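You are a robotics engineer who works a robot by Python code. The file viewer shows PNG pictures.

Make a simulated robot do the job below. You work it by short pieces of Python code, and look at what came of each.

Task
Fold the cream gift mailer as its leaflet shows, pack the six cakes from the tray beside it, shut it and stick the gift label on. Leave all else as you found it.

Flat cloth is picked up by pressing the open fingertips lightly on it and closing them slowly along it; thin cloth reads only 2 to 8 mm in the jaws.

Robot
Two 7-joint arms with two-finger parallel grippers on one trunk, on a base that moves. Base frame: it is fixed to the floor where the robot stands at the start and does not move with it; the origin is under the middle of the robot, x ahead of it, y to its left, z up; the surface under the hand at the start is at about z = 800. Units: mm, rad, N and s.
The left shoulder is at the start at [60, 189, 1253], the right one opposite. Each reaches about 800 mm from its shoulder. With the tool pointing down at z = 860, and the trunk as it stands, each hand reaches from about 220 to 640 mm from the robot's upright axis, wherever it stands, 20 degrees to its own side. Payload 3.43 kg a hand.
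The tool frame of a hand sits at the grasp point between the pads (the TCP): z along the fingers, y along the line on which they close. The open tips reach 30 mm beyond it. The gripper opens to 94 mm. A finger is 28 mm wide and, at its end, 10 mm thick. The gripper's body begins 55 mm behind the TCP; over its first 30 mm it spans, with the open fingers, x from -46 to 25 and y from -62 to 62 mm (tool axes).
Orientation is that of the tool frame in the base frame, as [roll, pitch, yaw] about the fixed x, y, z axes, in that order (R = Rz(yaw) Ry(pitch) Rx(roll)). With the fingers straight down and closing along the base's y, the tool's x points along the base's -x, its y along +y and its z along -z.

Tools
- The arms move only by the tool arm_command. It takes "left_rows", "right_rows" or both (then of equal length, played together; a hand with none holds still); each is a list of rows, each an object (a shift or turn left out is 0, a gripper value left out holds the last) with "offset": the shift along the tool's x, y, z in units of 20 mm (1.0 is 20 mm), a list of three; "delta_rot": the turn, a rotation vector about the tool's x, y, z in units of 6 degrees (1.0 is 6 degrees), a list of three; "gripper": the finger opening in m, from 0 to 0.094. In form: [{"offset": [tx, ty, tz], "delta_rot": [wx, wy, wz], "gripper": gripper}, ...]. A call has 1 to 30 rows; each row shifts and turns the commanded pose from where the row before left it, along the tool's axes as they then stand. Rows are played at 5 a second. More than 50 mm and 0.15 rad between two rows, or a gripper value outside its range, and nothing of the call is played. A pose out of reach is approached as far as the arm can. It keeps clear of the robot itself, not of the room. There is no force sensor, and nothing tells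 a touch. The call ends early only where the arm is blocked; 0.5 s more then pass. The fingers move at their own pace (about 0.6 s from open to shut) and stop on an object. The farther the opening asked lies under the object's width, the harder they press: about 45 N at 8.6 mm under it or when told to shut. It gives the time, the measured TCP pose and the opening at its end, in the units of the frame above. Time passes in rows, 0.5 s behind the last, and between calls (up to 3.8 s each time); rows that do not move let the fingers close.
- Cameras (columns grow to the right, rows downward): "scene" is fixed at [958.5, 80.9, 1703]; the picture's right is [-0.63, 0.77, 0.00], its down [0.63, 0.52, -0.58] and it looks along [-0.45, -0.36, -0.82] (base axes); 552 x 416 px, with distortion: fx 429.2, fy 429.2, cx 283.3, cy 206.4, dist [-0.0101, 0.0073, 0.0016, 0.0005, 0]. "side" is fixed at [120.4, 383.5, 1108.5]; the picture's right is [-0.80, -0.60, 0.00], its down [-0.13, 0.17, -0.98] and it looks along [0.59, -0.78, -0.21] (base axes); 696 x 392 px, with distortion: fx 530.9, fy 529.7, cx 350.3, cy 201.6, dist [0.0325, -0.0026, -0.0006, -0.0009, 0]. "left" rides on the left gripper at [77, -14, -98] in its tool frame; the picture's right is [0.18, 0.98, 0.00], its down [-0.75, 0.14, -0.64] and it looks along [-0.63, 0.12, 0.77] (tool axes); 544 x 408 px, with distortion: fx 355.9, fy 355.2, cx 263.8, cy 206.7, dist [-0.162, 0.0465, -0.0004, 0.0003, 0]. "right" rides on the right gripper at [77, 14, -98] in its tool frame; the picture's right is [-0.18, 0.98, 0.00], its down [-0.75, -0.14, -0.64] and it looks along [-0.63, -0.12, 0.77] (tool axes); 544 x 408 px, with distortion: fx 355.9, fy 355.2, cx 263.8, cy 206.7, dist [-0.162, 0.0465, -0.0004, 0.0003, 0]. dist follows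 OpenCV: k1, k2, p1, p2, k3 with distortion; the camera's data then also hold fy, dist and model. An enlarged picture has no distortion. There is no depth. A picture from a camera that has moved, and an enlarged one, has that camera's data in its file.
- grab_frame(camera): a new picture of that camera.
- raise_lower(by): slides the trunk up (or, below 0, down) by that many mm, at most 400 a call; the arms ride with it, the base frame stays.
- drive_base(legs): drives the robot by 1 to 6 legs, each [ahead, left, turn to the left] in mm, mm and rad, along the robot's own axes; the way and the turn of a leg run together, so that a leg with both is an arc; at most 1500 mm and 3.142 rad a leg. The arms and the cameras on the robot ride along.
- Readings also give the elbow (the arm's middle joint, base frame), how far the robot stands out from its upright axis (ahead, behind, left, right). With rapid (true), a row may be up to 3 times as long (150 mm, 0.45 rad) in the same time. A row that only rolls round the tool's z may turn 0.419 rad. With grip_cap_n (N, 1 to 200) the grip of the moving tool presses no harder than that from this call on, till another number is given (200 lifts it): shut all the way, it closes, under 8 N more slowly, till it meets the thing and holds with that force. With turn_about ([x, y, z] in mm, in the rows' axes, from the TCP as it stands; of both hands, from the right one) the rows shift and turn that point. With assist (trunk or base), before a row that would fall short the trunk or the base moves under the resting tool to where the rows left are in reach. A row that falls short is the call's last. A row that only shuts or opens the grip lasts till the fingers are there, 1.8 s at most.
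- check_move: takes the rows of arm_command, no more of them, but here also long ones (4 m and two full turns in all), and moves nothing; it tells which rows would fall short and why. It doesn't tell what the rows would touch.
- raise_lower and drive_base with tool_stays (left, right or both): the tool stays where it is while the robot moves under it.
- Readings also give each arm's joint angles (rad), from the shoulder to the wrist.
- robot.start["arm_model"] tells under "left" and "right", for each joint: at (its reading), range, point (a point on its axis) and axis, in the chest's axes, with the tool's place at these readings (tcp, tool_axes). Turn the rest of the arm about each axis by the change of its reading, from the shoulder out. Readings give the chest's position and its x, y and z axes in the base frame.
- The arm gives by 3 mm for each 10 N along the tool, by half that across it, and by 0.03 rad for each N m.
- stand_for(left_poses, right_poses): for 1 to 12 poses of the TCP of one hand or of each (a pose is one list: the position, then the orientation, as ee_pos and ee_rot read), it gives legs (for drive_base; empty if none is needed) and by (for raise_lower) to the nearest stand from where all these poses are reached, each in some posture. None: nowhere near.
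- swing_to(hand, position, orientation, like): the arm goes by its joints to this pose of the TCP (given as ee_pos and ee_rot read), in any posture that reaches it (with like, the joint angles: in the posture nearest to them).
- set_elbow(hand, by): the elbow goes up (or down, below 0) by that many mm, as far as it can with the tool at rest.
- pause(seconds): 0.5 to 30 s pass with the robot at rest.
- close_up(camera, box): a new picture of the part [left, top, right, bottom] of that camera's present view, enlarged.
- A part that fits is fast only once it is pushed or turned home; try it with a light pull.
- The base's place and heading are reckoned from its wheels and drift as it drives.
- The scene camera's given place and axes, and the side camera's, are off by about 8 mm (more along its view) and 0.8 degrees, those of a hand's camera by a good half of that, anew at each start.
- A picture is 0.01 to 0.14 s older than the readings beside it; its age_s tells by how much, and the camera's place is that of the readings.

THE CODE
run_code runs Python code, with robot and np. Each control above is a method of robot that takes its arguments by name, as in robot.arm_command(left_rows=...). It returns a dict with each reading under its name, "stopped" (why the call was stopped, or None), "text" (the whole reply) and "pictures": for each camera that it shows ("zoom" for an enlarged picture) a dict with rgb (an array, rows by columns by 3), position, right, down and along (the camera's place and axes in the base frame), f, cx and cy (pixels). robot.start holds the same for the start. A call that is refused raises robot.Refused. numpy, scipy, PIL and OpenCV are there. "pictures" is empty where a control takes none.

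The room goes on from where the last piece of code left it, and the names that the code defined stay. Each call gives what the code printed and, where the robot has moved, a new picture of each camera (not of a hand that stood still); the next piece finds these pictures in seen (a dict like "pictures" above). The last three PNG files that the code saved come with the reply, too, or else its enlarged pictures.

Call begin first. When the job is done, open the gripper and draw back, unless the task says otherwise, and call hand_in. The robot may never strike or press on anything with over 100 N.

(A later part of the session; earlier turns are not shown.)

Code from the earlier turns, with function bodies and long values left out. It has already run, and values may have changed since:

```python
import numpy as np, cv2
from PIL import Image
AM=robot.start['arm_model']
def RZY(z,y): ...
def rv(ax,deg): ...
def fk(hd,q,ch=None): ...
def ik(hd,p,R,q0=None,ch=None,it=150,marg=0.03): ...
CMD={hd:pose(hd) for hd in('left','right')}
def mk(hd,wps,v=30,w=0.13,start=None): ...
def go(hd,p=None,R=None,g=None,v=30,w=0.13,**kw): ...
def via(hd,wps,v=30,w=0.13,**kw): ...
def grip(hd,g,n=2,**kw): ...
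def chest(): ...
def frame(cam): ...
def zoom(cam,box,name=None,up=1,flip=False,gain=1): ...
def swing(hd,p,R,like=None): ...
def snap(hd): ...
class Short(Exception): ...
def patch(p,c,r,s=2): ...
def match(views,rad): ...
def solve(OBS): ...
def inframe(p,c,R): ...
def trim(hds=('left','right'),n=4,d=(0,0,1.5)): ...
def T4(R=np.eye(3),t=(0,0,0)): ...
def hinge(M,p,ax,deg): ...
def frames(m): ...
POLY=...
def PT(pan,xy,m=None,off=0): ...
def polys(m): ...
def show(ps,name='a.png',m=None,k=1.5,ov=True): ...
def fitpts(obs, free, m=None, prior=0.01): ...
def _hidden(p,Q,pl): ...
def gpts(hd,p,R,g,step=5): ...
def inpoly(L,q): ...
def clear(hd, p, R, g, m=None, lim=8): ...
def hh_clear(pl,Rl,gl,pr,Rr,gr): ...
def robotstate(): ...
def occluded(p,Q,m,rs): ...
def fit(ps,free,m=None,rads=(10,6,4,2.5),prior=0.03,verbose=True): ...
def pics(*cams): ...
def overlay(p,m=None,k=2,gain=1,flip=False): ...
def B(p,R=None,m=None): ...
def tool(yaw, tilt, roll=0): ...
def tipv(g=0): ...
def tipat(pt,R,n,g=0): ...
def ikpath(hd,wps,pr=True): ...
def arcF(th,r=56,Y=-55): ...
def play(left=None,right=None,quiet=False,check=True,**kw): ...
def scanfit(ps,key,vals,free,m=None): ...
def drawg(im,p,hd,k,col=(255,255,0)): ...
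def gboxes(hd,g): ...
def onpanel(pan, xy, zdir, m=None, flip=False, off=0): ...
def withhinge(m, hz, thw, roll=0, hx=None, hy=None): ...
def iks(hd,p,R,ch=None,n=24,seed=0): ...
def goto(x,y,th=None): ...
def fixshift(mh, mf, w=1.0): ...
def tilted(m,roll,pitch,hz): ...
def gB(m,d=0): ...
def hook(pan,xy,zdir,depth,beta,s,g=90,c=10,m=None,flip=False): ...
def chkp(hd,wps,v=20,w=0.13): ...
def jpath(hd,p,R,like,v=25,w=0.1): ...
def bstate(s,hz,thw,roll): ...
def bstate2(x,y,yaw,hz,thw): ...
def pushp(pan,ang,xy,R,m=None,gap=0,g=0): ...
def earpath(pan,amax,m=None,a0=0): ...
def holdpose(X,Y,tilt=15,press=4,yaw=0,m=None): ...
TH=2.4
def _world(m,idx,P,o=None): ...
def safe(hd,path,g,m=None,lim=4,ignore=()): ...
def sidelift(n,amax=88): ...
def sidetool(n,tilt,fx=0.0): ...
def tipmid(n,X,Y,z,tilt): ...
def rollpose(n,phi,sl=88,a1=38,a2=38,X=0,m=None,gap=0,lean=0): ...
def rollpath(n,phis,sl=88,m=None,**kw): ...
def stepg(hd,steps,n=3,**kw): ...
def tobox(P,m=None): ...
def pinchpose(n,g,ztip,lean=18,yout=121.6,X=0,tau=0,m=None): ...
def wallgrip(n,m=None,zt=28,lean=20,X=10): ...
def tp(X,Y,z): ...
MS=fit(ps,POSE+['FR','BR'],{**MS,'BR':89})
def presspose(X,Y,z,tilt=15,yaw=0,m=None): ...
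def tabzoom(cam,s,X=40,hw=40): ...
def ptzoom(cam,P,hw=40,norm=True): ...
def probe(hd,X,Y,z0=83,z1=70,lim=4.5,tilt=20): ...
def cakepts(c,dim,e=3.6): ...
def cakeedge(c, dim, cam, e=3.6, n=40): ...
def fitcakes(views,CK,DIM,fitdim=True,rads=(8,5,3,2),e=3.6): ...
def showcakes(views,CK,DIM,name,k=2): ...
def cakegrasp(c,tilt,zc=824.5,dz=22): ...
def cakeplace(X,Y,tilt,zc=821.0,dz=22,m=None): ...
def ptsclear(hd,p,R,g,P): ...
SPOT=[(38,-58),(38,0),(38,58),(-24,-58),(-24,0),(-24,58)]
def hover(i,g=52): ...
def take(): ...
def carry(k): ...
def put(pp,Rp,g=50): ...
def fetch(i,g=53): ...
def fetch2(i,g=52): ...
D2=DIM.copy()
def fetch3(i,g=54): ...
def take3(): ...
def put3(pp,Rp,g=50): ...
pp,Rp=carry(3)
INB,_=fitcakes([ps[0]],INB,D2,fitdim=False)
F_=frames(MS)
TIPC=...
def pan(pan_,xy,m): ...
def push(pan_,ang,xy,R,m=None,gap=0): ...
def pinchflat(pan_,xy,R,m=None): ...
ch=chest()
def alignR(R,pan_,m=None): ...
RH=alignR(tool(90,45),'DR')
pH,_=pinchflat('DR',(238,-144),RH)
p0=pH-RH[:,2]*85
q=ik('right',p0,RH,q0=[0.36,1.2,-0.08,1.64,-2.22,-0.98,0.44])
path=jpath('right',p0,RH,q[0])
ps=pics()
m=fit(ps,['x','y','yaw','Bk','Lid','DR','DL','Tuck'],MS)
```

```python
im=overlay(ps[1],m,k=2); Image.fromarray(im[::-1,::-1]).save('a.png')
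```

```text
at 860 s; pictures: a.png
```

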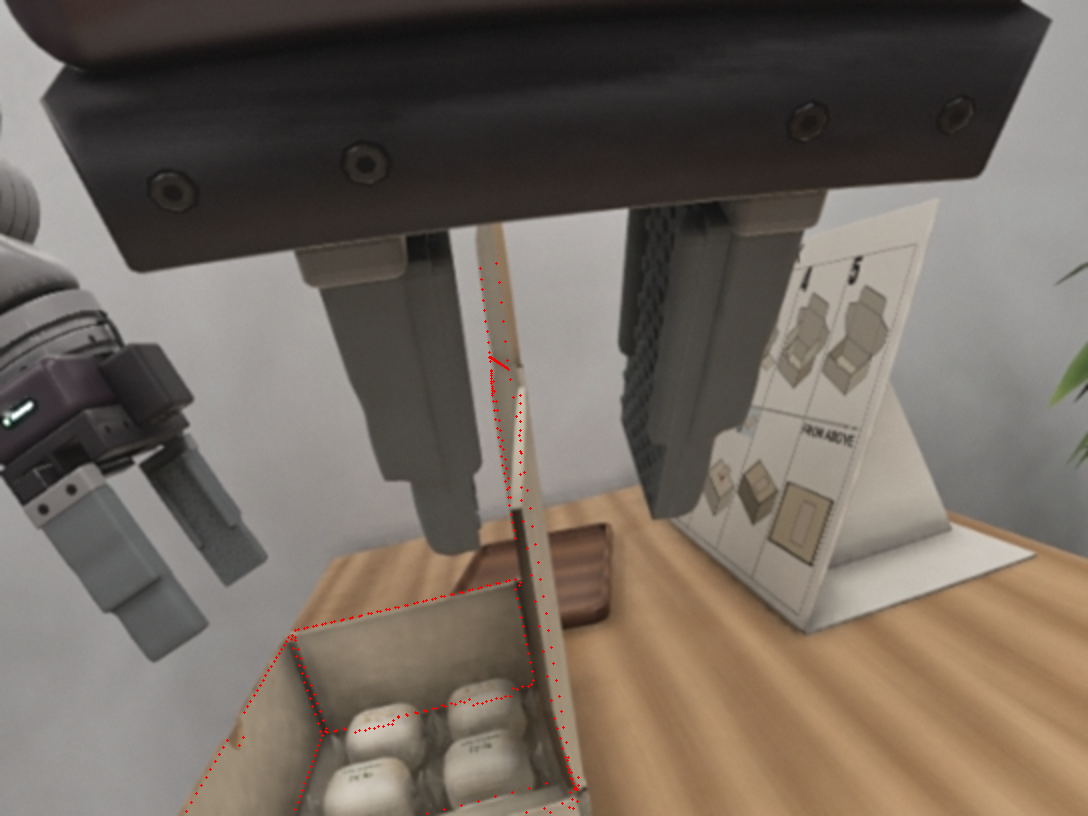

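```python
MS.update(m); MS['DR']=6.0
RH=alignR(tool(90,45),'DR'); pH,_=pinchflat('DR',(238,-144),RH)
go('right',pH-RH[:,2]*75,RH,v=10,quiet=True); go('right',pH,RH,v=12)
play(right=[(pH,RH,0)],grip_cap_n=25,quiet=True); grip('right',0,2)
# left hand to the start, behind the left flap
def dustR(n,th):
    s=1 if n=='L' else -1
    return tool(-s*np.interp(th,[0,60,140],[97,85,52]),45)
pL,RL,_=push('DL',0,(238,156),dustR('L',0),gap=14)
q=ik('left',pL+[0,40,60],RL,q0=[0.19,1.19,-0.13,1.66,-2.16,-0.97,0.5]); print(q[0].round(2),q[1:],fk('left',q[0])[2].round(0))
for th in (0,20,40,60,90,120,140):
    p,R,mm=push('DL',th,(238,156),dustR('L',th)); print(th,p.round(0),clear('left',p,R,0,mm,10))
ps=pics(); m=fit(ps,['x','y','yaw','Bk','Lid','DR','DL','Tuck'],MS); MS.update(m)
```

```text
right t 862.7 pos [ 553.6 -198.8  963.9] err [ 0.4 -1.6  0.7] rerr [ 0.1 -0.   0.2] grip 34.1 q [ 0.36  1.06  0.14  1.59 -2.17 -0.94  0.52]
right t 864.9 pos [ 553.6 -198.3  963.9] err [ 0.4 -1.2  0.7] rerr [0.1 0.  0. ] grip 6.3 q [ 0.36  1.06  0.14  1.59 -2.17 -0.94  0.52]
[ 0.26  1.12 -0.2   1.61 -2.32 -1.12  0.62] (np.float64(0.0006970432198451621), np.float64(0.00011717506698359653)) [[ 150.  190. 1148.]
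 [ 150.  190. 1248.]
 [ 289.  226. 1316.]
 [ 432.  264. 1384.]
 [ 507.  284. 1332.]
 [ 607.  310. 1181.]
 [ 601.  261. 1131.]]
0 [576. 127. 977.] {'tip-:DL': 1.3, 'fin-:DL': -1.3}
20 [556. 129. 975.] {'tip+:DL': 9.5, 'tip-:DL': 0.5, 'fin-:DL': 3.9}
40 [539. 123. 976.] {'tip+:DL': 7.8, 'tip-:DL': -0.2, 'fin-:DL': 8.5}
60 [524. 111. 977.] {'tip+:DL': 5.5, 'tip-:DL': 0.1}
90 [507.  87. 978.] {'tip+:DL': 3.1, 'tip-:DL': -0.2}
120 [499.  57. 978.] {'tip+:DL': 0.2, 'tip-:DL': -0.4}
140 [500.  36. 977.] {'tip+:DL': 0.2, 'tip-:DL': 1.6}
x=472.2 y=-52.2 yaw=-0.9 Bk=86.4 Lid=0.4 DR=5.1 DL=2.1 Tuck=-1.4 | n [215, 278, 193, 428] med 0.27
at 865 s; pictures: scene, right, side
```

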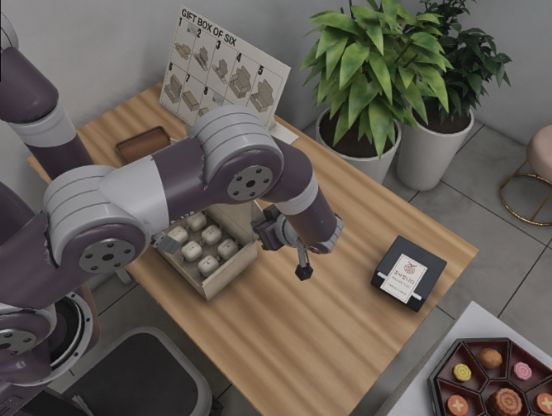

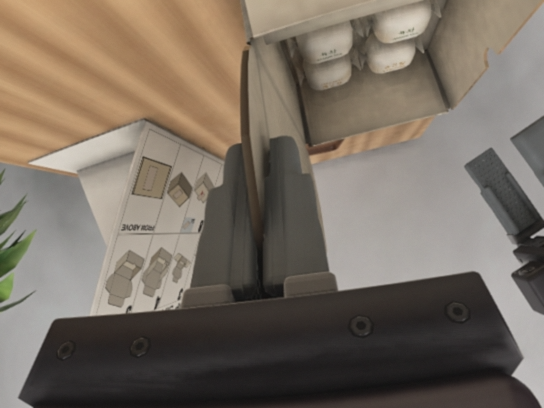

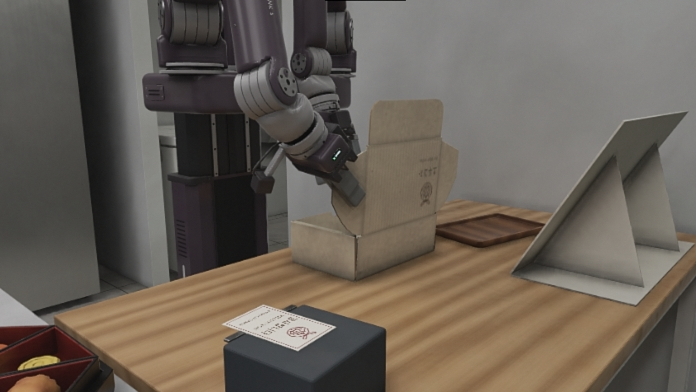

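```python
m0=dict(MS,DR=0)
RH=alignR(tool(90,47),'Lid',m0)
for a,Y in((255,-104),(257,-102),(259,-100),(261,-100)):
    pH,_=pinchflat('Lid',(a,Y),RH,m0)
    print(a,Y,[{k:v for k,v in clear('right',pH,RH,7,dict(m0,Tuck=t),9).items() if not(k[:3] in('tip','fin') and k[-2:] in('DR','id'))} for t in(0,60,115)])
```

```text
255 -104 [{'body:DR': 0.6}, {'body:DR': 0.6}, {'body:DR': 0.6}]
257 -102 [{'body:DR': 1.6}, {'body:DR': 1.6}, {'fin+:Tuck': 8.9, 'body:DR': 1.6}]
259 -100 [{'pod:Tuck': 8.6, 'body:DR': 2.8}, {'body:DR': 2.8}, {'fin+:Tuck': 6.2, 'body:DR': 2.8}]
261 -100 [{'pod:Tuck': 8.6, 'body:DR': 4.7}, {'body:DR': 4.7}, {'fin+:Tuck': 4.9, 'body:DR': 4.7}]
at 865 s; pictures: none, as the robot has not moved
```

```python
grip('right',22,3,quiet=True)
pH,_=pinchflat('Lid',(260,-101),RH,m0)
via('right',[(pH-RH[:,2]*50,RH),(pH,RH)],v=8)
play(right=[(pH,RH,0)],grip_cap_n=35,quiet=True); grip('right',0,2)
MS['DR']=0
pL,RL,_=push('DL',0,(238,156),dustR('L',0),gap=14)
go('left',[430,170,1020],tool(-30,30),g=0,quiet=True)
q=ik('left',pL+[0,60,60],RL,q0=[0.19,1.19,-0.13,1.66,-2.16,-0.97,0.5])
path=jpath('left',pL+[0,60,60],RL,q[0]); play(left=safe('left',path,0,MS,12))
go('left',pL,RL,v=15)
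ps=pics(); m=fit(ps,['x','y','yaw','Bk','Lid','DR','DL','Tuck'],MS); MS.update(m)
```

```text
right t 869.3 pos [ 559.6 -154.7  983.9] err [ 0.4 -0.1 -1. ] rerr [0.2 0.  0. ] grip 22.8 q [ 0.26  1.02  0.14  1.59 -2.16 -1.    0.52]
right t 870.9 pos [ 559.4 -154.9  984. ] err [ 0.2 -0.4 -0.9] rerr [ 0.2  0.  -0.1] grip 6.5 q [ 0.26  1.02  0.14  1.59 -2.16 -1.    0.52]
left t 877.9 pos [ 590.8  185.3 1037.2] err [ 0.  -0.3  0.8] rerr [-0.1 -0.1 -0.1] grip 0.0 q [ 0.31  0.93  0.2   1.36 -2.36 -1.17  0.63]
left t 879.6 pos [591.  124.8 977.8] err [ 0.2 -0.8  1.4] rerr [-0.1 -0.1 -0.1] grip 0.0 q [ 0.18  1.03  0.26  1.34 -2.23 -1.03  0.58]
x=473.4 y=-51.5 yaw=-0.9 Bk=88.3 Lid=-1.9 DR=-0.8 DL=2.4 Tuck=0.9(±2) | n [255, 213, 249, 405] med 0.28
at 880 s; pictures: scene, right, left, side
```

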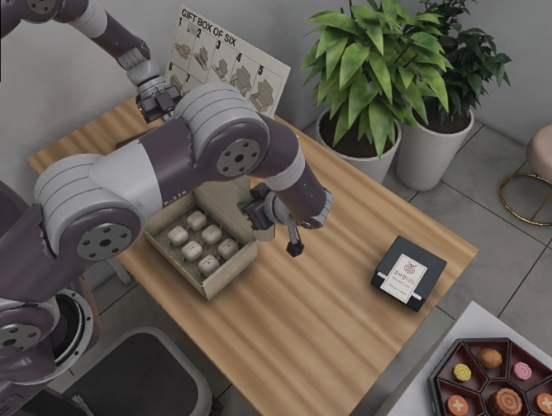

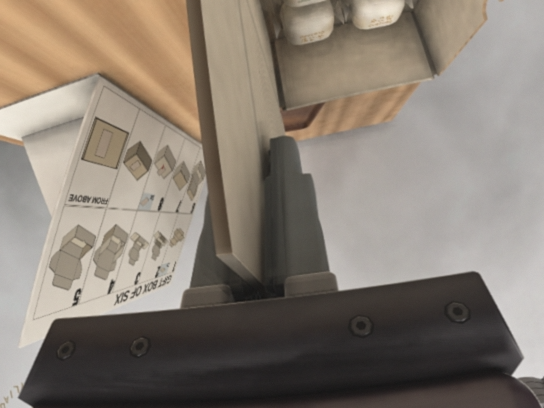

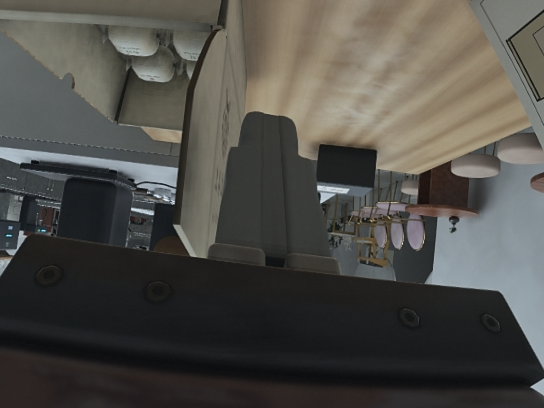

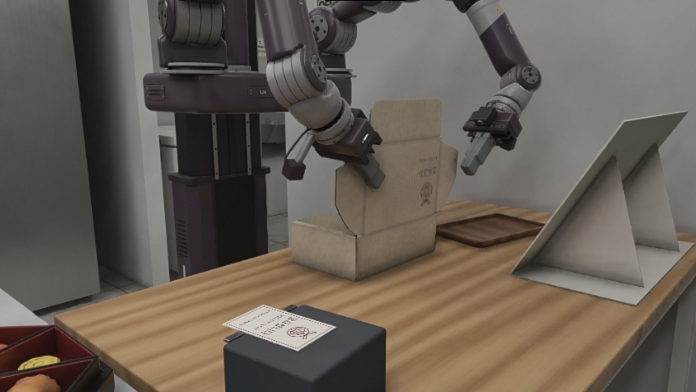

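```python
def sweep(hd_,pan_,ths,xy,Rf,m=None,v=8):
    wps=[push(pan_,t,xy,Rf(t),m)[:2] for t in ths]
    return play(**{hd_:mk(hd_,wps,v,0.07)})
sweep('left','DL',np.arange(0,71,7),(238,156),lambda t:dustR('L',t))
ps=pics(); m=fit(ps,['x','y','yaw','Bk','Lid','DL','Tuck'],dict(MS,DL=70)); show(ps[:1]+ps[3:],'a.png',m,k=1)
```

```text
left t 882.5 pos [517.6 104.9 977. ] err [ 0.   0.2 -0.5] rerr [ 0.1 -0.5  0.1] grip 0.0 q [ 0.18  0.72  0.53  1.73 -1.74 -0.8   0.22]
x=468.8 y=-54.5 yaw=1.1 Bk=89.8 Lid=-4.2 DL=60.7 Tuck=1.5 | n [190, 232, 247, 384] med 0.29
at 882 s; pictures: scene, left, side, a.png
```

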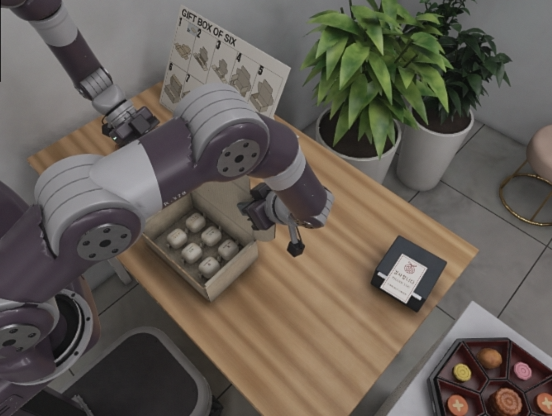

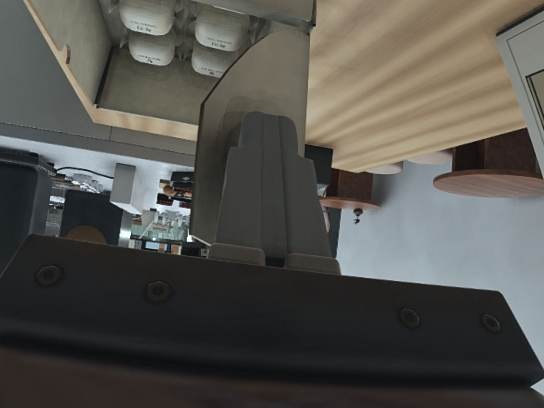

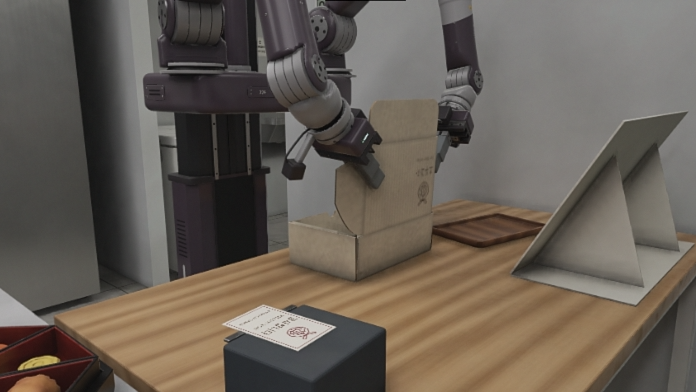

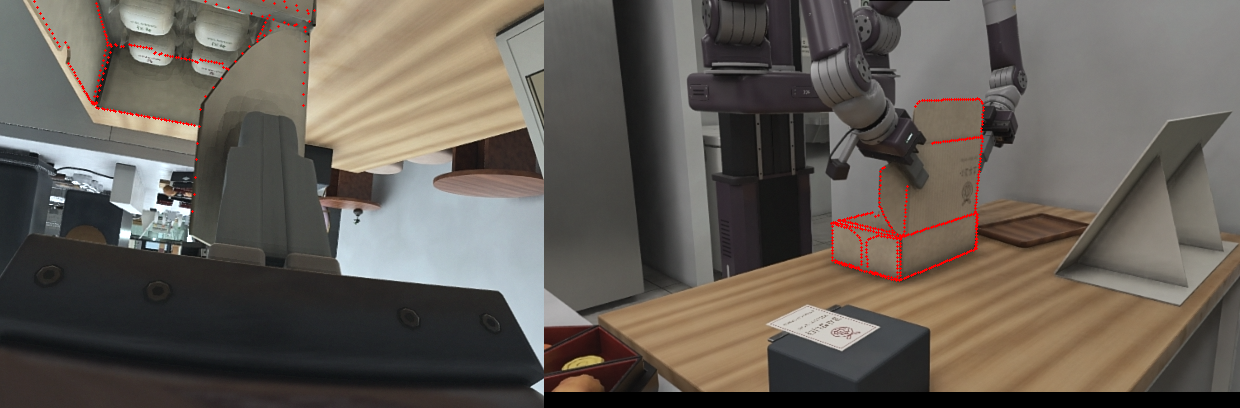

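```python
mm=dict(MS,x=471.5,y=-54,yaw=0,Bk=89,Lid=-3)
sweep('left','DL',np.arange(77,134,7),(238,156),lambda t:dustR('L',t),mm)
ps=pics(); m=fit(ps,['x','y','yaw','Bk','Lid','DL','Tuck'],dict(mm,DL=128),rads=(14,8,5,2.5)); show(ps[:2],'a.png',m,k=1)
```

```text
left t 885.2 pos [493.3  41.2 977.8] err [-1.6 -0.6  0.1] rerr [ 0.1 -0.3  0.3] grip 0.0 q [-0.1   0.48  0.83  1.87 -0.81 -0.82 -0.05]
x=470.8 y=-54.0 yaw=0.8 Bk=90.7 Lid=-5.1 DL=131.1 Tuck=1.1 | n [167, 242, 246, 369] med 0.27
at 885 s; pictures: scene, left, side, a.png
```

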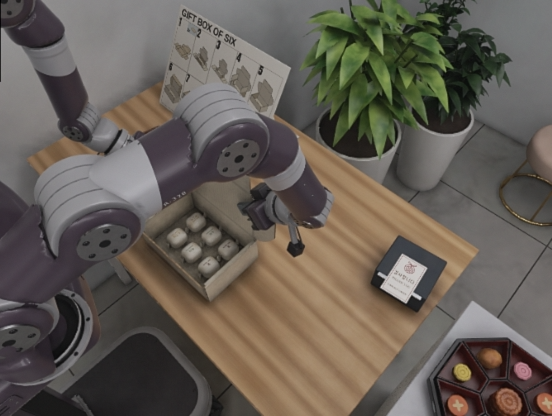

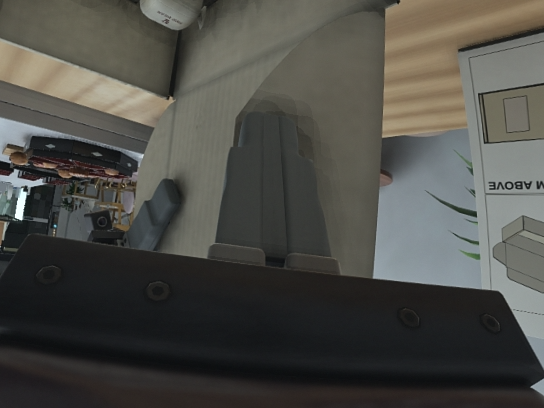

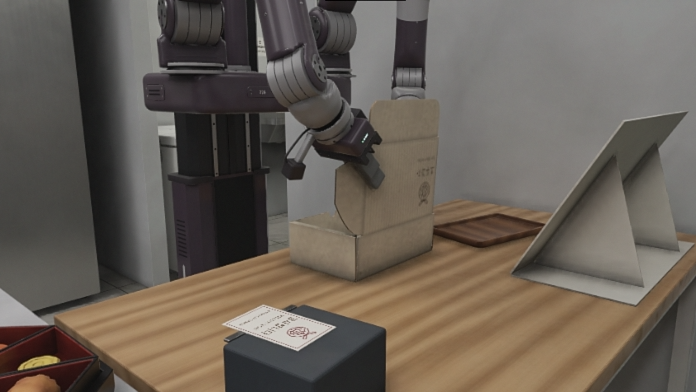

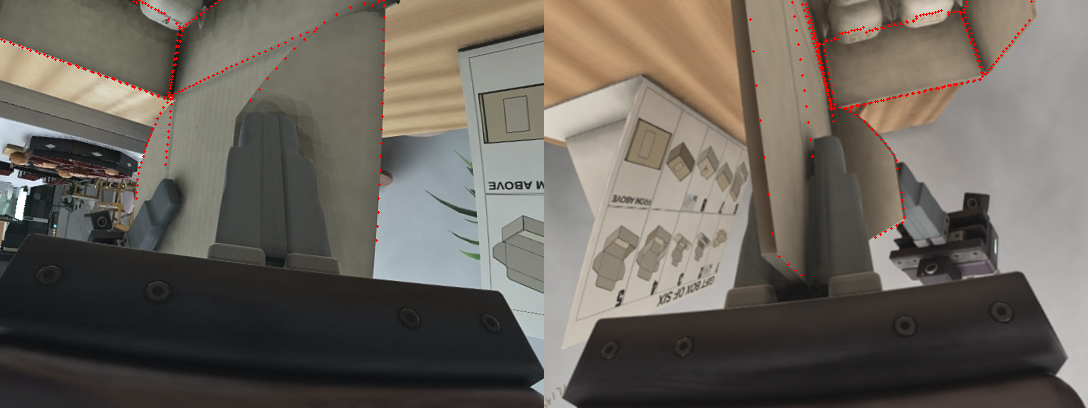

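```python
MS.update(m)
sweep('left','DL',[120,108,96,84,72],(238,154),lambda t:dustR('L',max(t,120)),MS)
p,R=CMD['left']; go('left',[455,110,1010],tool(-20,40))
ps=pics(); m=scanfit(ps,'DL',[80,90,100],['x','y','yaw','Bk','Lid','DL'],MS); show(ps[:2],'a.png',m,k=1)
```

```text
left t 887.5 pos [499.3 100.8 978.5] err [-0.6  0.4  0.8] rerr [-0.1 -0.3 -0.2] grip 0.0 q [ 0.15  0.55  0.74  1.86 -1.18 -0.79 -0.02]
left t 889.8 pos [ 455.1  108.9 1009.4] err [ 0.1 -1.1 -0.6] rerr [-0.2 -0.4  0.1] grip 0.0 q [-0.18  0.19  0.94  2.16 -0.14 -0.86 -0.03]
x=471.3 y=-52.7 yaw=-0.1 Bk=90.5 Lid=-5.5 DL=87.2 | n [125, 247, 240, 384] med 0.27
at 890 s; pictures: scene, left, side, a.png
```

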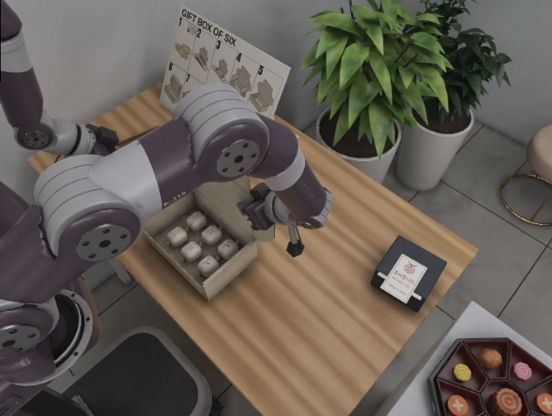

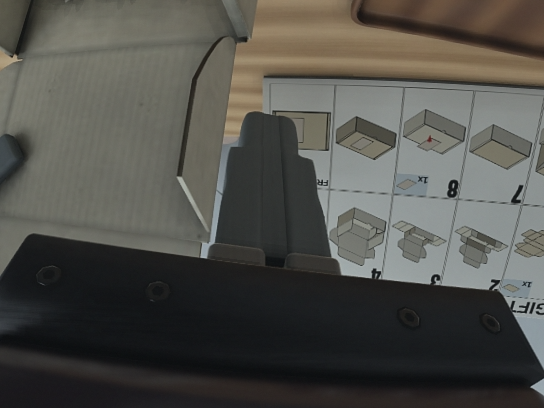

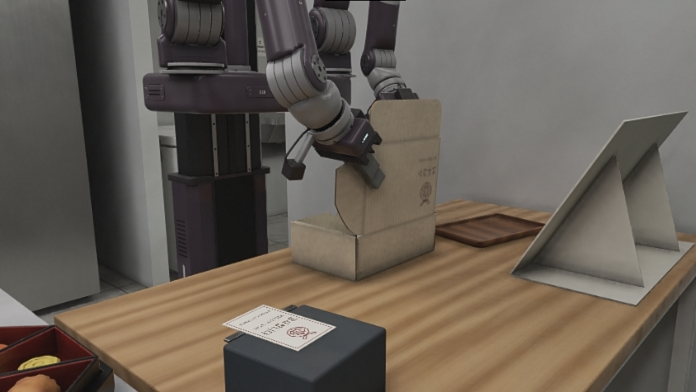

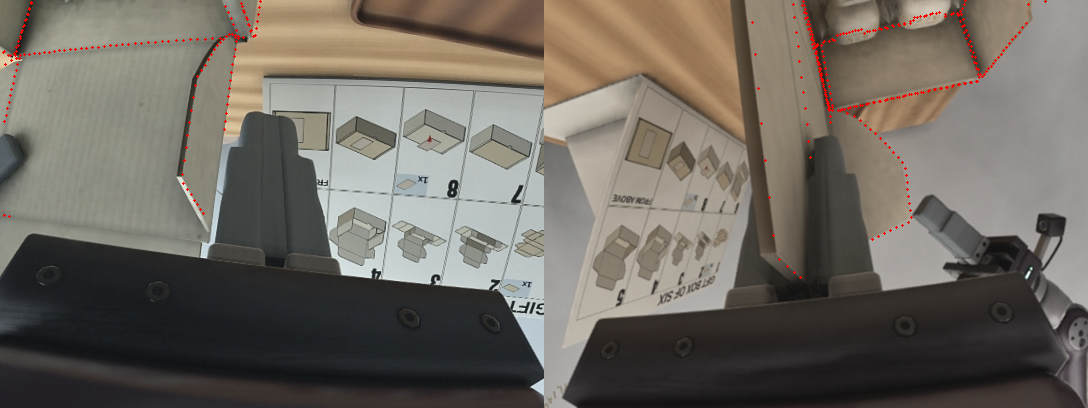

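```python
MS.update(m)
p,R,_=push('DL',80,(238,152),dustR('L',110),gap=6); go('left',p,R,v=15,quiet=True)
sweep('left','DL',[90,100,110,120,128,134,139],(238,152),lambda t:dustR('L',max(t,110)),MS)
ps=pics(); m=fit(ps,['x','y','yaw','Bk','Lid','DL'],dict(MS,DL=137))
sweep('left','DL',[120,108,96,84,76],(238,152),lambda t:dustR('L',max(t,120)),MS)
go('left',[455,110,1010],tool(-20,40))
ps=pics(); m=scanfit(ps,'DL',[88,96],['x','y','yaw','Bk','Lid','DL'],MS); MS.update(m)
```

```text
left t 894.1 pos [498.7  39.9 978.5] err [ 0.1 -0.3  0.7] rerr [ 0.  -0.2  0.2] grip 0.0 q [-0.12  0.48  0.84  1.86 -0.75 -0.82 -0.04]
x=473.0 y=-51.5 yaw=-0.3 Bk=90.8 Lid=-5.4 DL=131.5 | n [160, 244, 245, 382] med 0.3
left t 896.4 pos [504.6  96.7 977.3] err [ 0.2 -0.8 -0.8] rerr [-0.4 -0.3 -0.1] grip 0.0 q [ 0.13  0.55  0.74  1.84 -1.18 -0.79  0.  ]
left t 898.0 pos [ 455.  111. 1010.] err [ 0.  1. -0.] rerr [-0.3 -0.1 -0.3] grip 0.0 q [-0.17  0.18  0.95  2.16 -0.16 -0.85 -0.03]
x=471.8 y=-52.0 yaw=-0.5 Bk=89.6 Lid=-4.6 DL=92.7 | n [132, 233, 249, 377] med 0.26
at 898 s; pictures: scene, side
```

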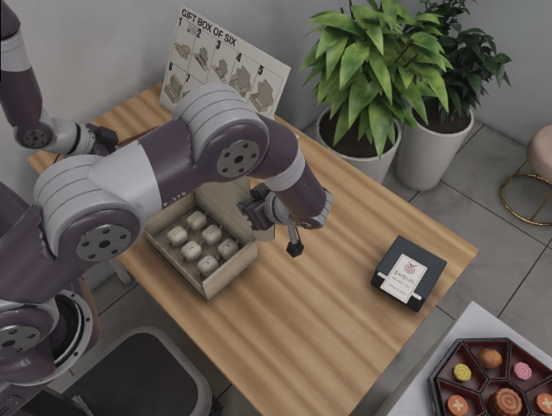

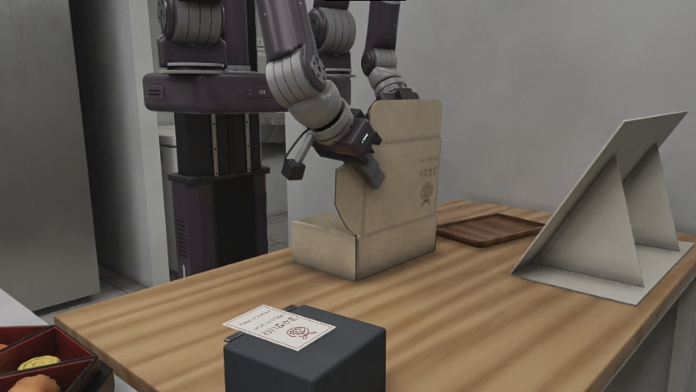

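```python
def tuckR(t): return rv([0,1,0],-np.interp(t,[0,50,115],[-6,10,40]))@tool(-90,42)
for th in (0,30,60,90,112):
    p,R,mm=push('Tuck',th,(349,-15),tuckR(th)); print(th,p.round(0),R[:,2].round(2),clear('left',p,R,0,mm,10),hh_clear(p,R,0,*CMD['right'],7), ik('left',p,R,q0=[-0.04,0.9,-0.18,1.85,-2.04,-0.91,0.76])[0].round(2))
p0,R0,_=push('Tuck',0,(349,-15),tuckR(0),gap=12)
wps=[([490,130,1100],tool(-55,42)),([p0[0],60,1150],R0),(p0+[0,15,40],R0),(p0,R0)]
path=safe('left',mk('left',wps,22,0.1),0,MS,8); print(chkp('left',wps))
```

```text
0 [ 581.  -50. 1094.] [-0.08 -0.67 -0.74] {'tip-:Tuck': 1.4, 'fin-:Tuck': -2.6} (85.4, np.str_('tip-'), 'pod') [-0.22  0.95 -0.22  1.73 -2.11 -0.9   1.07]
30 [ 550.  -57. 1100.] [ 0.05 -0.67 -0.74] {'tip+:Tuck': 9.6, 'tip-:Tuck': 0.4, 'fin-:Tuck': 4.0} (79.6, np.str_('tip-'), 'pod') [-0.26  0.8  -0.17  1.97 -1.86 -0.72  0.72]
60 [ 522.  -58. 1086.] [ 0.19 -0.67 -0.72] {'tip+:Tuck': 7.4, 'tip-:Tuck': 0.9} (77.0, np.str_('tip+'), 'pod') [-0.31  0.71 -0.08  2.16 -1.36 -0.63  0.12]
90 [ 503.  -57. 1061.] [ 0.35 -0.67 -0.65] {'tip+:Tuck': 5.2, 'tip-:Tuck': 0.2} (79.5, np.str_('tip+'), 'pod') [-0.36  0.7   0.08  2.26 -0.78 -0.78 -0.58]
112 [ 498.  -57. 1039.] [ 0.46 -0.67 -0.58] {'tip+:Tuck': 3.2, 'tip-:Tuck': -0.3} (70.5, np.str_('tip-'), 'tip+') [-0.4   0.76  0.18  2.27 -0.54 -1.01 -0.91]
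every row is in reach
at 898 s; pictures: scene, side
```

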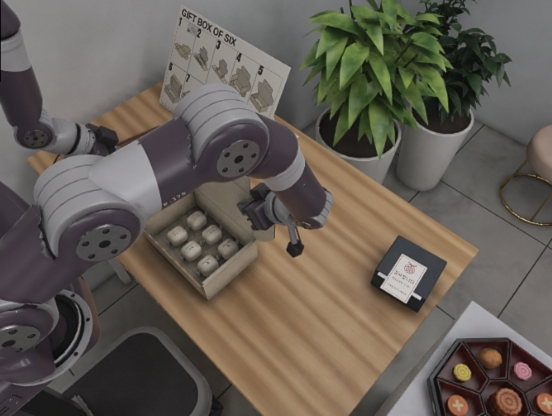

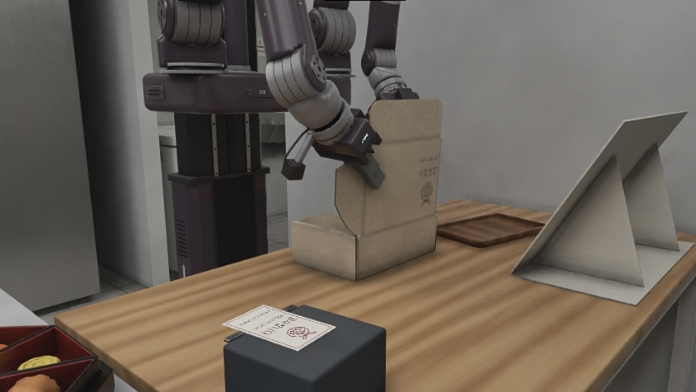

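```python
play(left=path)
sweep('left','Tuck',np.arange(0,78,7),(349,-15),tuckR,MS,v=7)
ps=pics(); m=fit(ps,['x','y','yaw','Bk','Lid','Tuck'],dict(MS,Tuck=72),rads=(14,8,5,2.5)); show(ps[1:2]+ps[3:],'a.png',m,k=1)
```

```text
left t 903.1 pos [ 592.7  -49.9 1093.4] err [0.3 0.6 0.7] rerr [-0.3 -0.2 -0.3] grip 0.0 q [-0.21  0.82  0.08  1.52 -2.14 -0.93  1.1 ]
left t 908.1 pos [ 510.5  -58.  1075.8] err [ 0.5 -0.6  3.3] rerr [-0.7 -0.2  0.1] grip 0.0 q [-0.33  0.35  0.59  1.89 -1.1  -0.65 -0.18]
x=469.3 y=-55.2 yaw=2.0 Bk=91.2 Lid=-5.3 Tuck=70.4 | n [37, 250, 242, 362] med 0.3
at 908 s; pictures: scene, left, side, a.png
```

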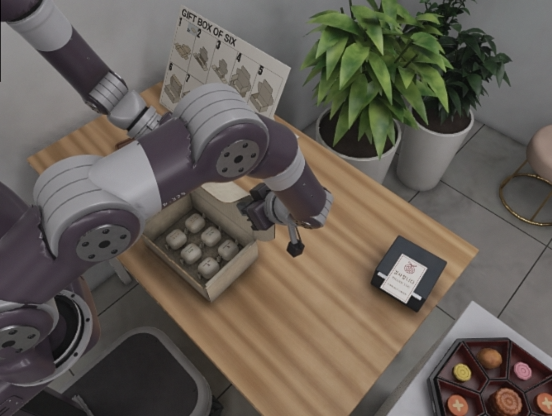

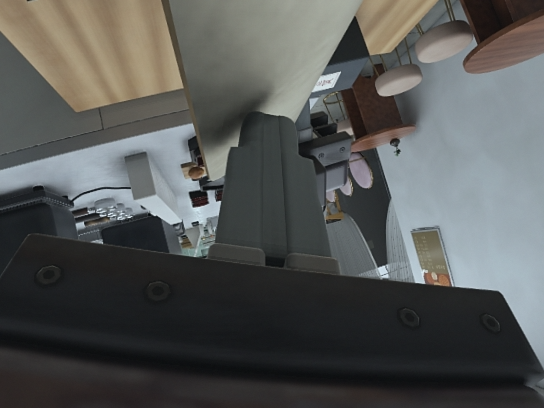

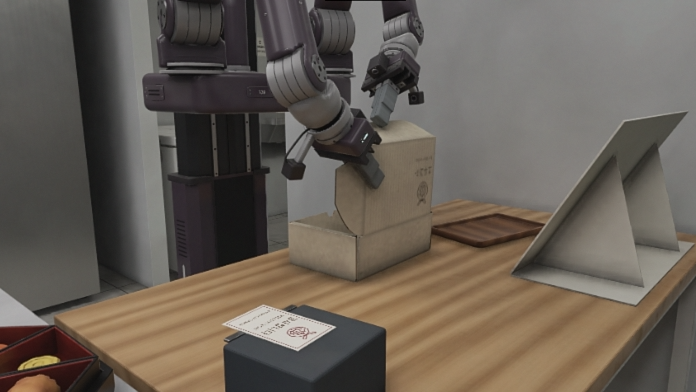

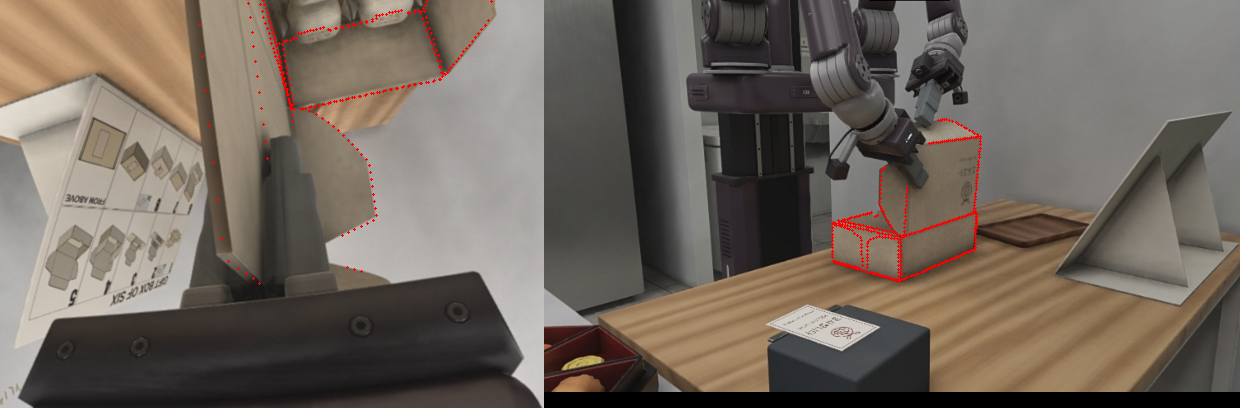

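```python
mm=dict(m)
sweep('left','Tuck',[78,85,92,99,106,112],(349,-15),tuckR,mm,v=6)
ps=pics(); m=fit(ps,['x','y','yaw','Bk','Lid','Tuck'],dict(mm,Tuck=108),rads=(14,8,5,2.5)); show(ps[1:2]+ps[3:],'a.png',m,k=1)
sweep('left','Tuck',[100,88,76,64,54],(349,-15),lambda t:tuckR(112),mm,v=9)
ps=pics(); m=scanfit(ps,'Tuck',[62,72],['x','y','yaw','Bk','Lid','Tuck'],m); MS.update(m)
```

```text
left t 911.0 pos [ 492.6  -58.3 1041.6] err [0.3 0.5 3.1] rerr [-0.4 -0.6  0.1] grip 0.0 q [-0.41  0.33  0.9   1.84 -0.57 -0.9  -0.83]
x=470.2 y=-55.2 yaw=2.1 Bk=91.6 Lid=-6.5 Tuck=109.0 | n [83, 288, 256, 344] med 0.28
left t 913.4 pos [ 507.4  -53.  1086. ] err [-1.7  2.1  1.9] rerr [-0.3 -0.3  0.1] grip 0.0 q [-0.37  0.24  0.8   1.9  -0.69 -0.79 -0.71]
x=471.0 y=-53.3 yaw=1.0 Bk=91.3 Lid=-6.9 Tuck=72.2 | n [53, 244, 247, 365] med 0.28
at 913 s; pictures: scene, left, side, a.png
```

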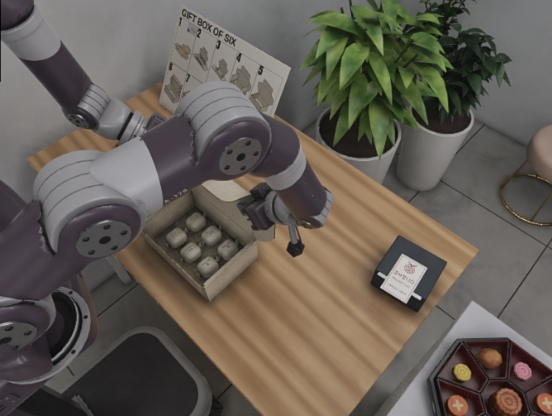

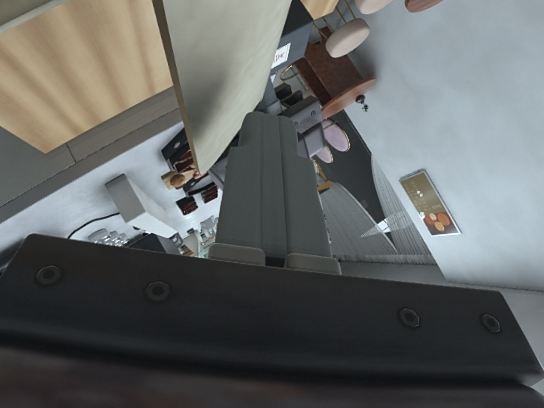

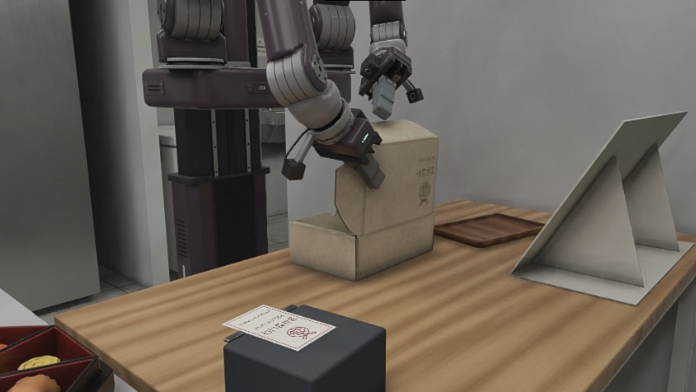

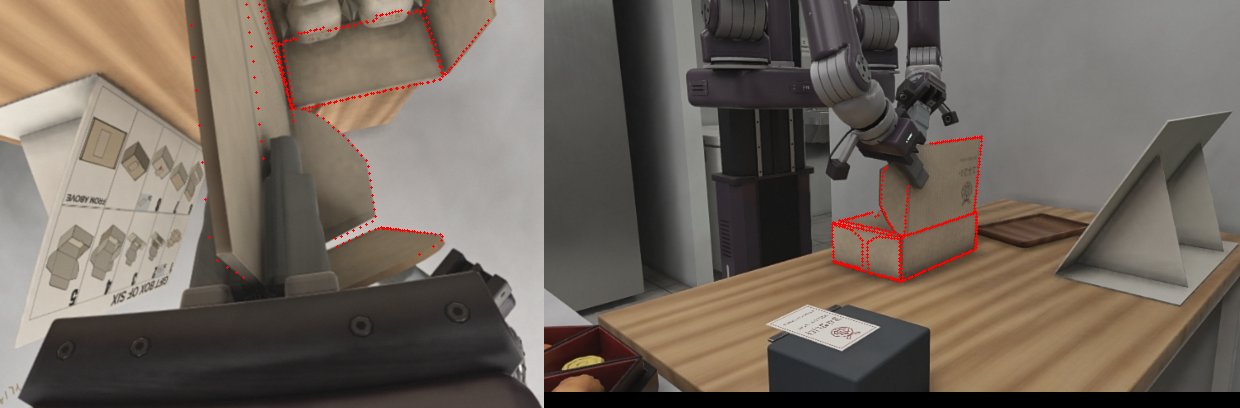

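```python
RT=alignR(rv([0,1,0],-66)@tool(-90,47),'Tuck'); pT,_=pinchflat('Tuck',(343,20),RT)
print(pT.round(0),RT[:,2].round(2),clear('left',pT,RT,30,MS,14), ik('left',pT,RT)[0].round(2), fk('left',ik('left',pT,RT)[0])[2].round(0))
p,R=CMD['left']
wps=[(p+[-25,45,15],R,30),(pT-RT[:,2]*85+[0,0,15],RT),(pT-RT[:,2]*75,RT)]
print(chkp('left',wps+[(pT,RT)]))
play(left=safe('left',mk('left',wps,18,0.1),30,MS,5))
ps=pics(); m=fit(ps,['x','y','yaw','Bk','Lid','Tuck','DL'],MS); show(ps[:1],'a.png',m,k=2)
```

```text
[ 518.  -32. 1041.] [ 0.63 -0.73 -0.27] {'tip-:Tuck': 12.8, 'fin-:Tuck': 12.8, 'body:Tuck': -4.9} [-0.28  0.45  1.11  1.64 -0.56 -1.35 -1.29] [[ 151.  188. 1157.]
 [ 151.  189. 1257.]
 [ 217.  169. 1400.]
 [ 370.  123. 1367.]
 [ 399.  115. 1279.]
 [ 389.  118. 1095.]
 [ 433.   66. 1077.]]
every row is in reach
TOO NEAR left {'tip-:Tuck': 0.5}
Traceback (most recent call last):
  File "code156", line 6, in <module>
    play(left=safe('left',mk('left',wps,18,0.1),30,MS,5))
              ~~~~^^^^^^^^^^^^^^^^^^^^^^^^^^^^^^^^^^^^^^
  File "code74", line 20, in safe
    if bad: print('TOO NEAR',hd,bad); raise Short()
                                      ^^^^^^^^^^^^^
Short
at 913 s; pictures: scene, side
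```

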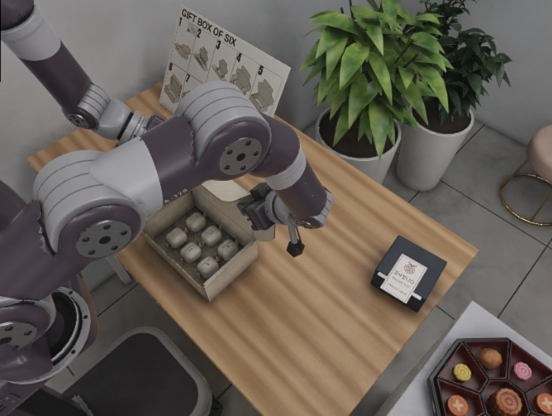

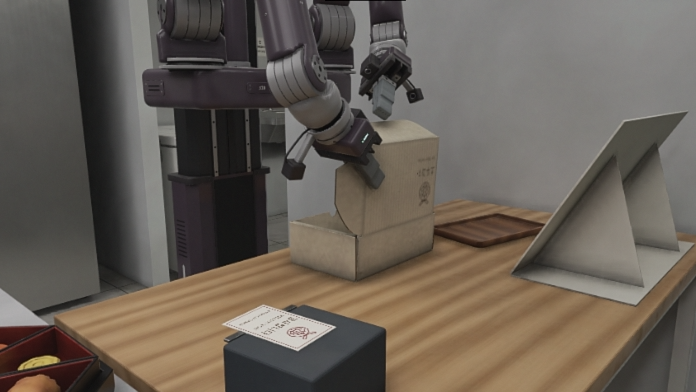

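```python
RT=alignR(rv([0,1,0],-66)@tool(-90,42),'Tuck'); pT,_=pinchflat('Tuck',(349,10),RT)
print(pT.round(0),RT[:,2].round(2),clear('left',pT,RT,30,MS,14))
p,R=CMD['left']
play(left=safe('left',mk('left',[(p+[-30,50,20],R)],18,0.1),0,MS,3),quiet=True)
wps=[(pT-RT[:,2]*90+[0,0,15],RT,30),(pT-RT[:,2]*75,RT)]
play(left=safe('left',mk('left',wps,18,0.1),30,MS,5))
ps=pics(); m=fit(ps,['x','y','yaw','Bk','Lid','Tuck','DL'],MS); show(ps[:1],'a.png',m,k=2)
```

```text
[ 513.  -43. 1043.] [ 0.68 -0.67 -0.29] {'tip-:Tuck': 12.8, 'fin-:Tuck': 12.8, 'body:Tuck': 3.8}
left t 916.3 pos [ 460.8    8.8 1065.5] err [-0.5  1.2  0.4] rerr [-0.3 -0.4 -0.1] grip 29.8 q [-0.23  0.14  1.28  1.89 -0.52 -1.43 -1.37]
x=472.0 y=-52.9 yaw=-0.2 Bk=90.3 Lid=-5.1 Tuck=69.7 DL=95.1(±4) | n [162, 252, 250, 371] med 0.25
at 916 s; pictures: scene, left, side, a.png
```

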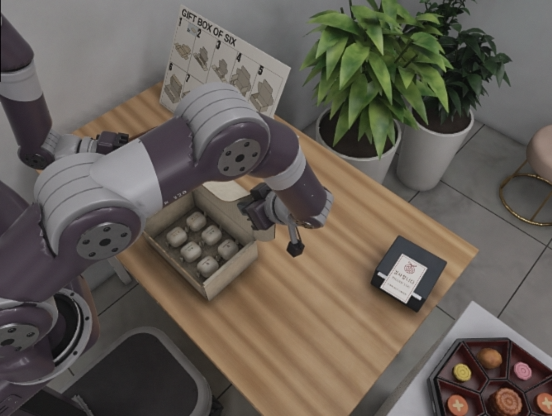

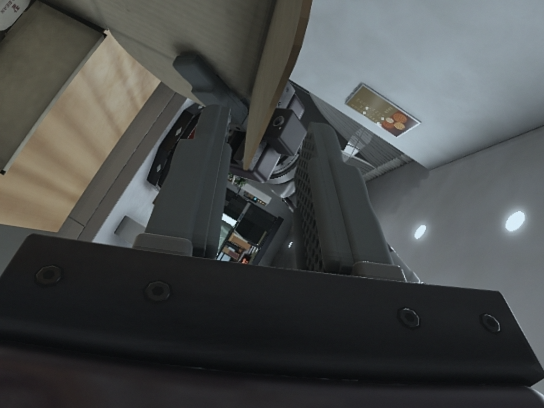

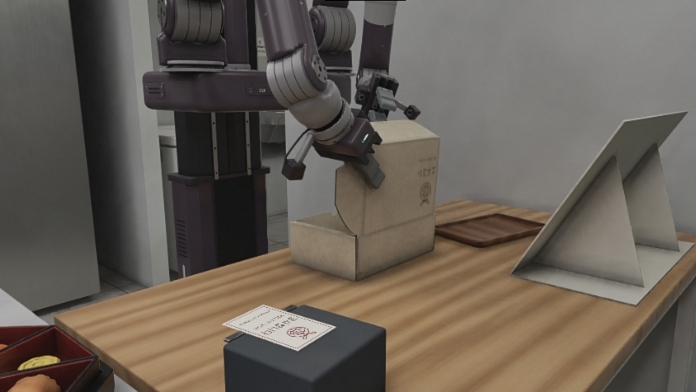

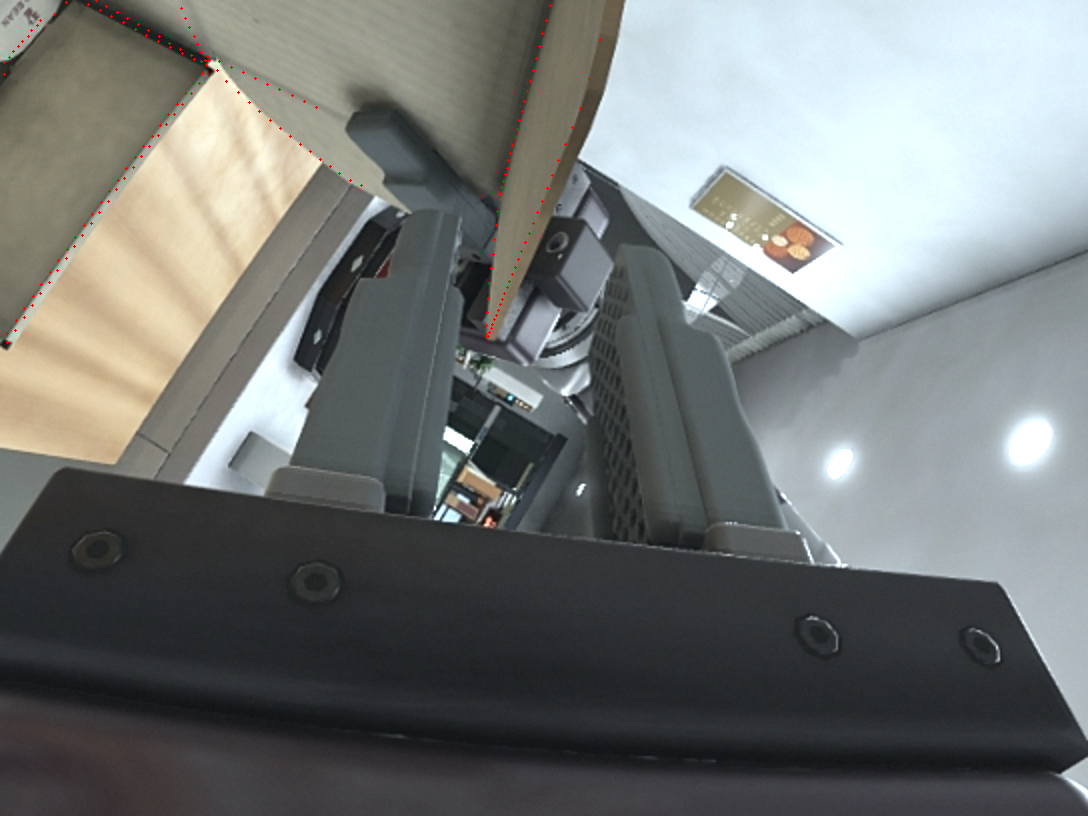

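```python
MS.update(m); MS['DL']=93
RT=alignR(RT,'Tuck'); pT,_=pinchflat('Tuck',(349,10),RT)
via('left',[(pT-RT[:,2]*60,RT),(pT,RT)],v=10,quiet=True)
play(left=[(pT,RT,0)],grip_cap_n=35,quiet=True); grip('left',0,2)
grip('right',24,3,quiet=True)
p,R=CMD['right']; go('right',p-R[:,2]*105,R,v=15,quiet=True)
ps=pics(); m=fit(ps,['x','y','yaw','Bk','Lid','Tuck','DR'],MS); MS.update(m)
pR,RR,_=push('DR',MS['DR'],(238,-154),dustR('R',0),gap=14)
p,R=CMD['right']
play(right=mk('right',[([pR[0],p[1]-20,p[2]-20],RR,0)],15,0.08),quiet=True); grip('right',0,2,quiet=True)
play(right=safe('right',mk('right',[(pR,RR)],12,0.08),0,MS,6))
```

```text
left t 920.1 pos [ 513.4  -43.2 1046. ] err [-0.6 -0.2  1. ] rerr [-0.1  0.2 -0.1] grip 6.2 q [-0.39  0.3   1.17  1.67 -0.39 -1.25 -1.26]
x=472.5 y=-52.5 yaw=-0.3 Bk=90.1 Lid=-4.8 Tuck=69.1 DR=4.5 | n [123, 263, 243, 397] med 0.24
right t 926.1 pos [ 581.2 -234.3  974.3] err [-0.3 -0.2  0.3] rerr [-0.   0.2 -0.2] grip 0.1 q [ 0.39  1.19  0.06  1.31 -2.41 -1.16  0.55]
at 926 s; pictures: scene, right, left, side
```

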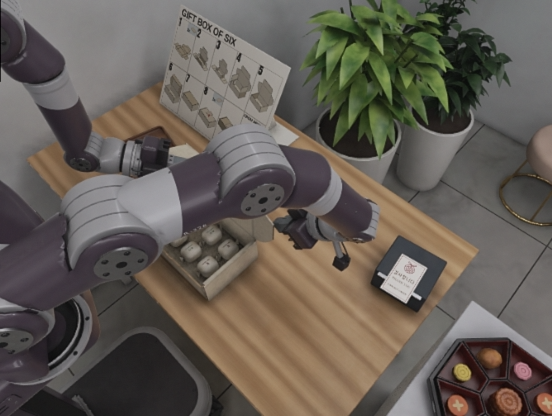

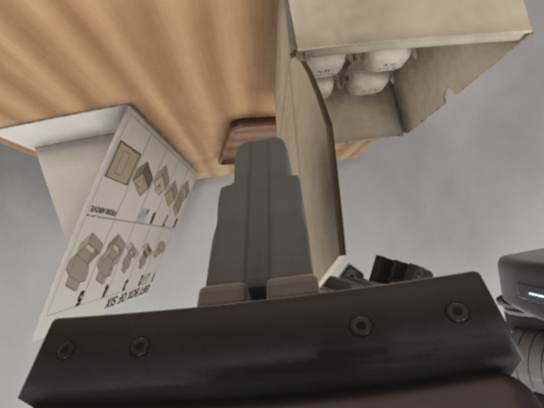

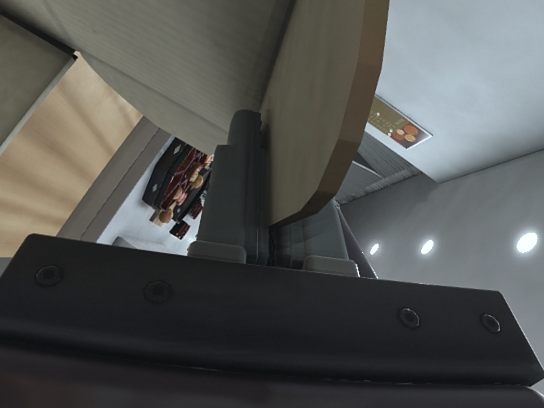

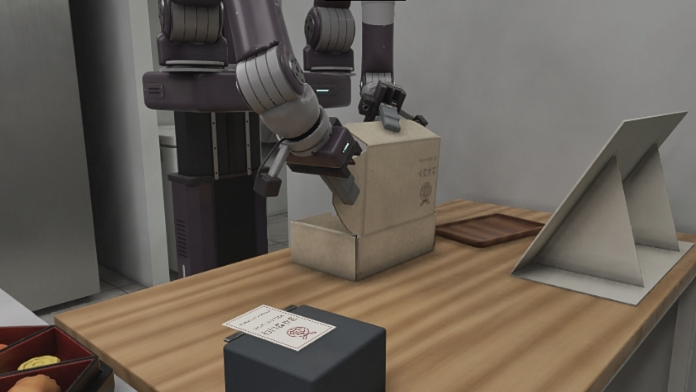

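```python
def dustR2(th): return tool(np.interp(th,[0,60,140],[97,85,50]),np.interp(th,[0,60,140],[45,50,62]))
wps=[]
for th in (10,40,60,90,120,140):
    p,R,mm=push('DR',th,(236,-153),dustR2(th)); wps.append((p,R)); print(th,p.round(0),clear('right',p,R,0,mm,14),hh_clear(*CMD['left'],7,p,R,0))
print(chkp('right',wps))
```

```text
10 [ 562. -233.  973.] {'tip+:DR': 0.7, 'tip-:DR': 10.1, 'fin+:DR': 0.2, 'fin-:DR': 13.9} (144.9, np.str_('tip-'), 'tip+')
40 [ 536. -227.  973.] {'tip+:DR': 0.9, 'tip-:DR': 7.7, 'fin+:DR': 8.9} (134.8, np.str_('tip-'), 'tip+')
60 [ 523. -216.  973.] {'tip+:DR': 0.8, 'tip-:DR': 5.4} (124.1, np.str_('tip-'), 'tip+')
90 [ 506. -194.  972.] {'tip+:DR': -0.2, 'tip-:DR': 2.8} (104.9, np.str_('tip-'), 'tip+')
120 [ 497. -165.  969.] {'tip+:DR': -0.2, 'tip-:DR': -0.1} (84.1, np.str_('tip-'), 'tip+')
140 [ 497. -146.  967.] {'tip+:DR': 1.7, 'tip-:DR': 0.0} (73.0, np.str_('tip-'), 'tip+')
every row is in reach
at 926 s; pictures: scene, side
```

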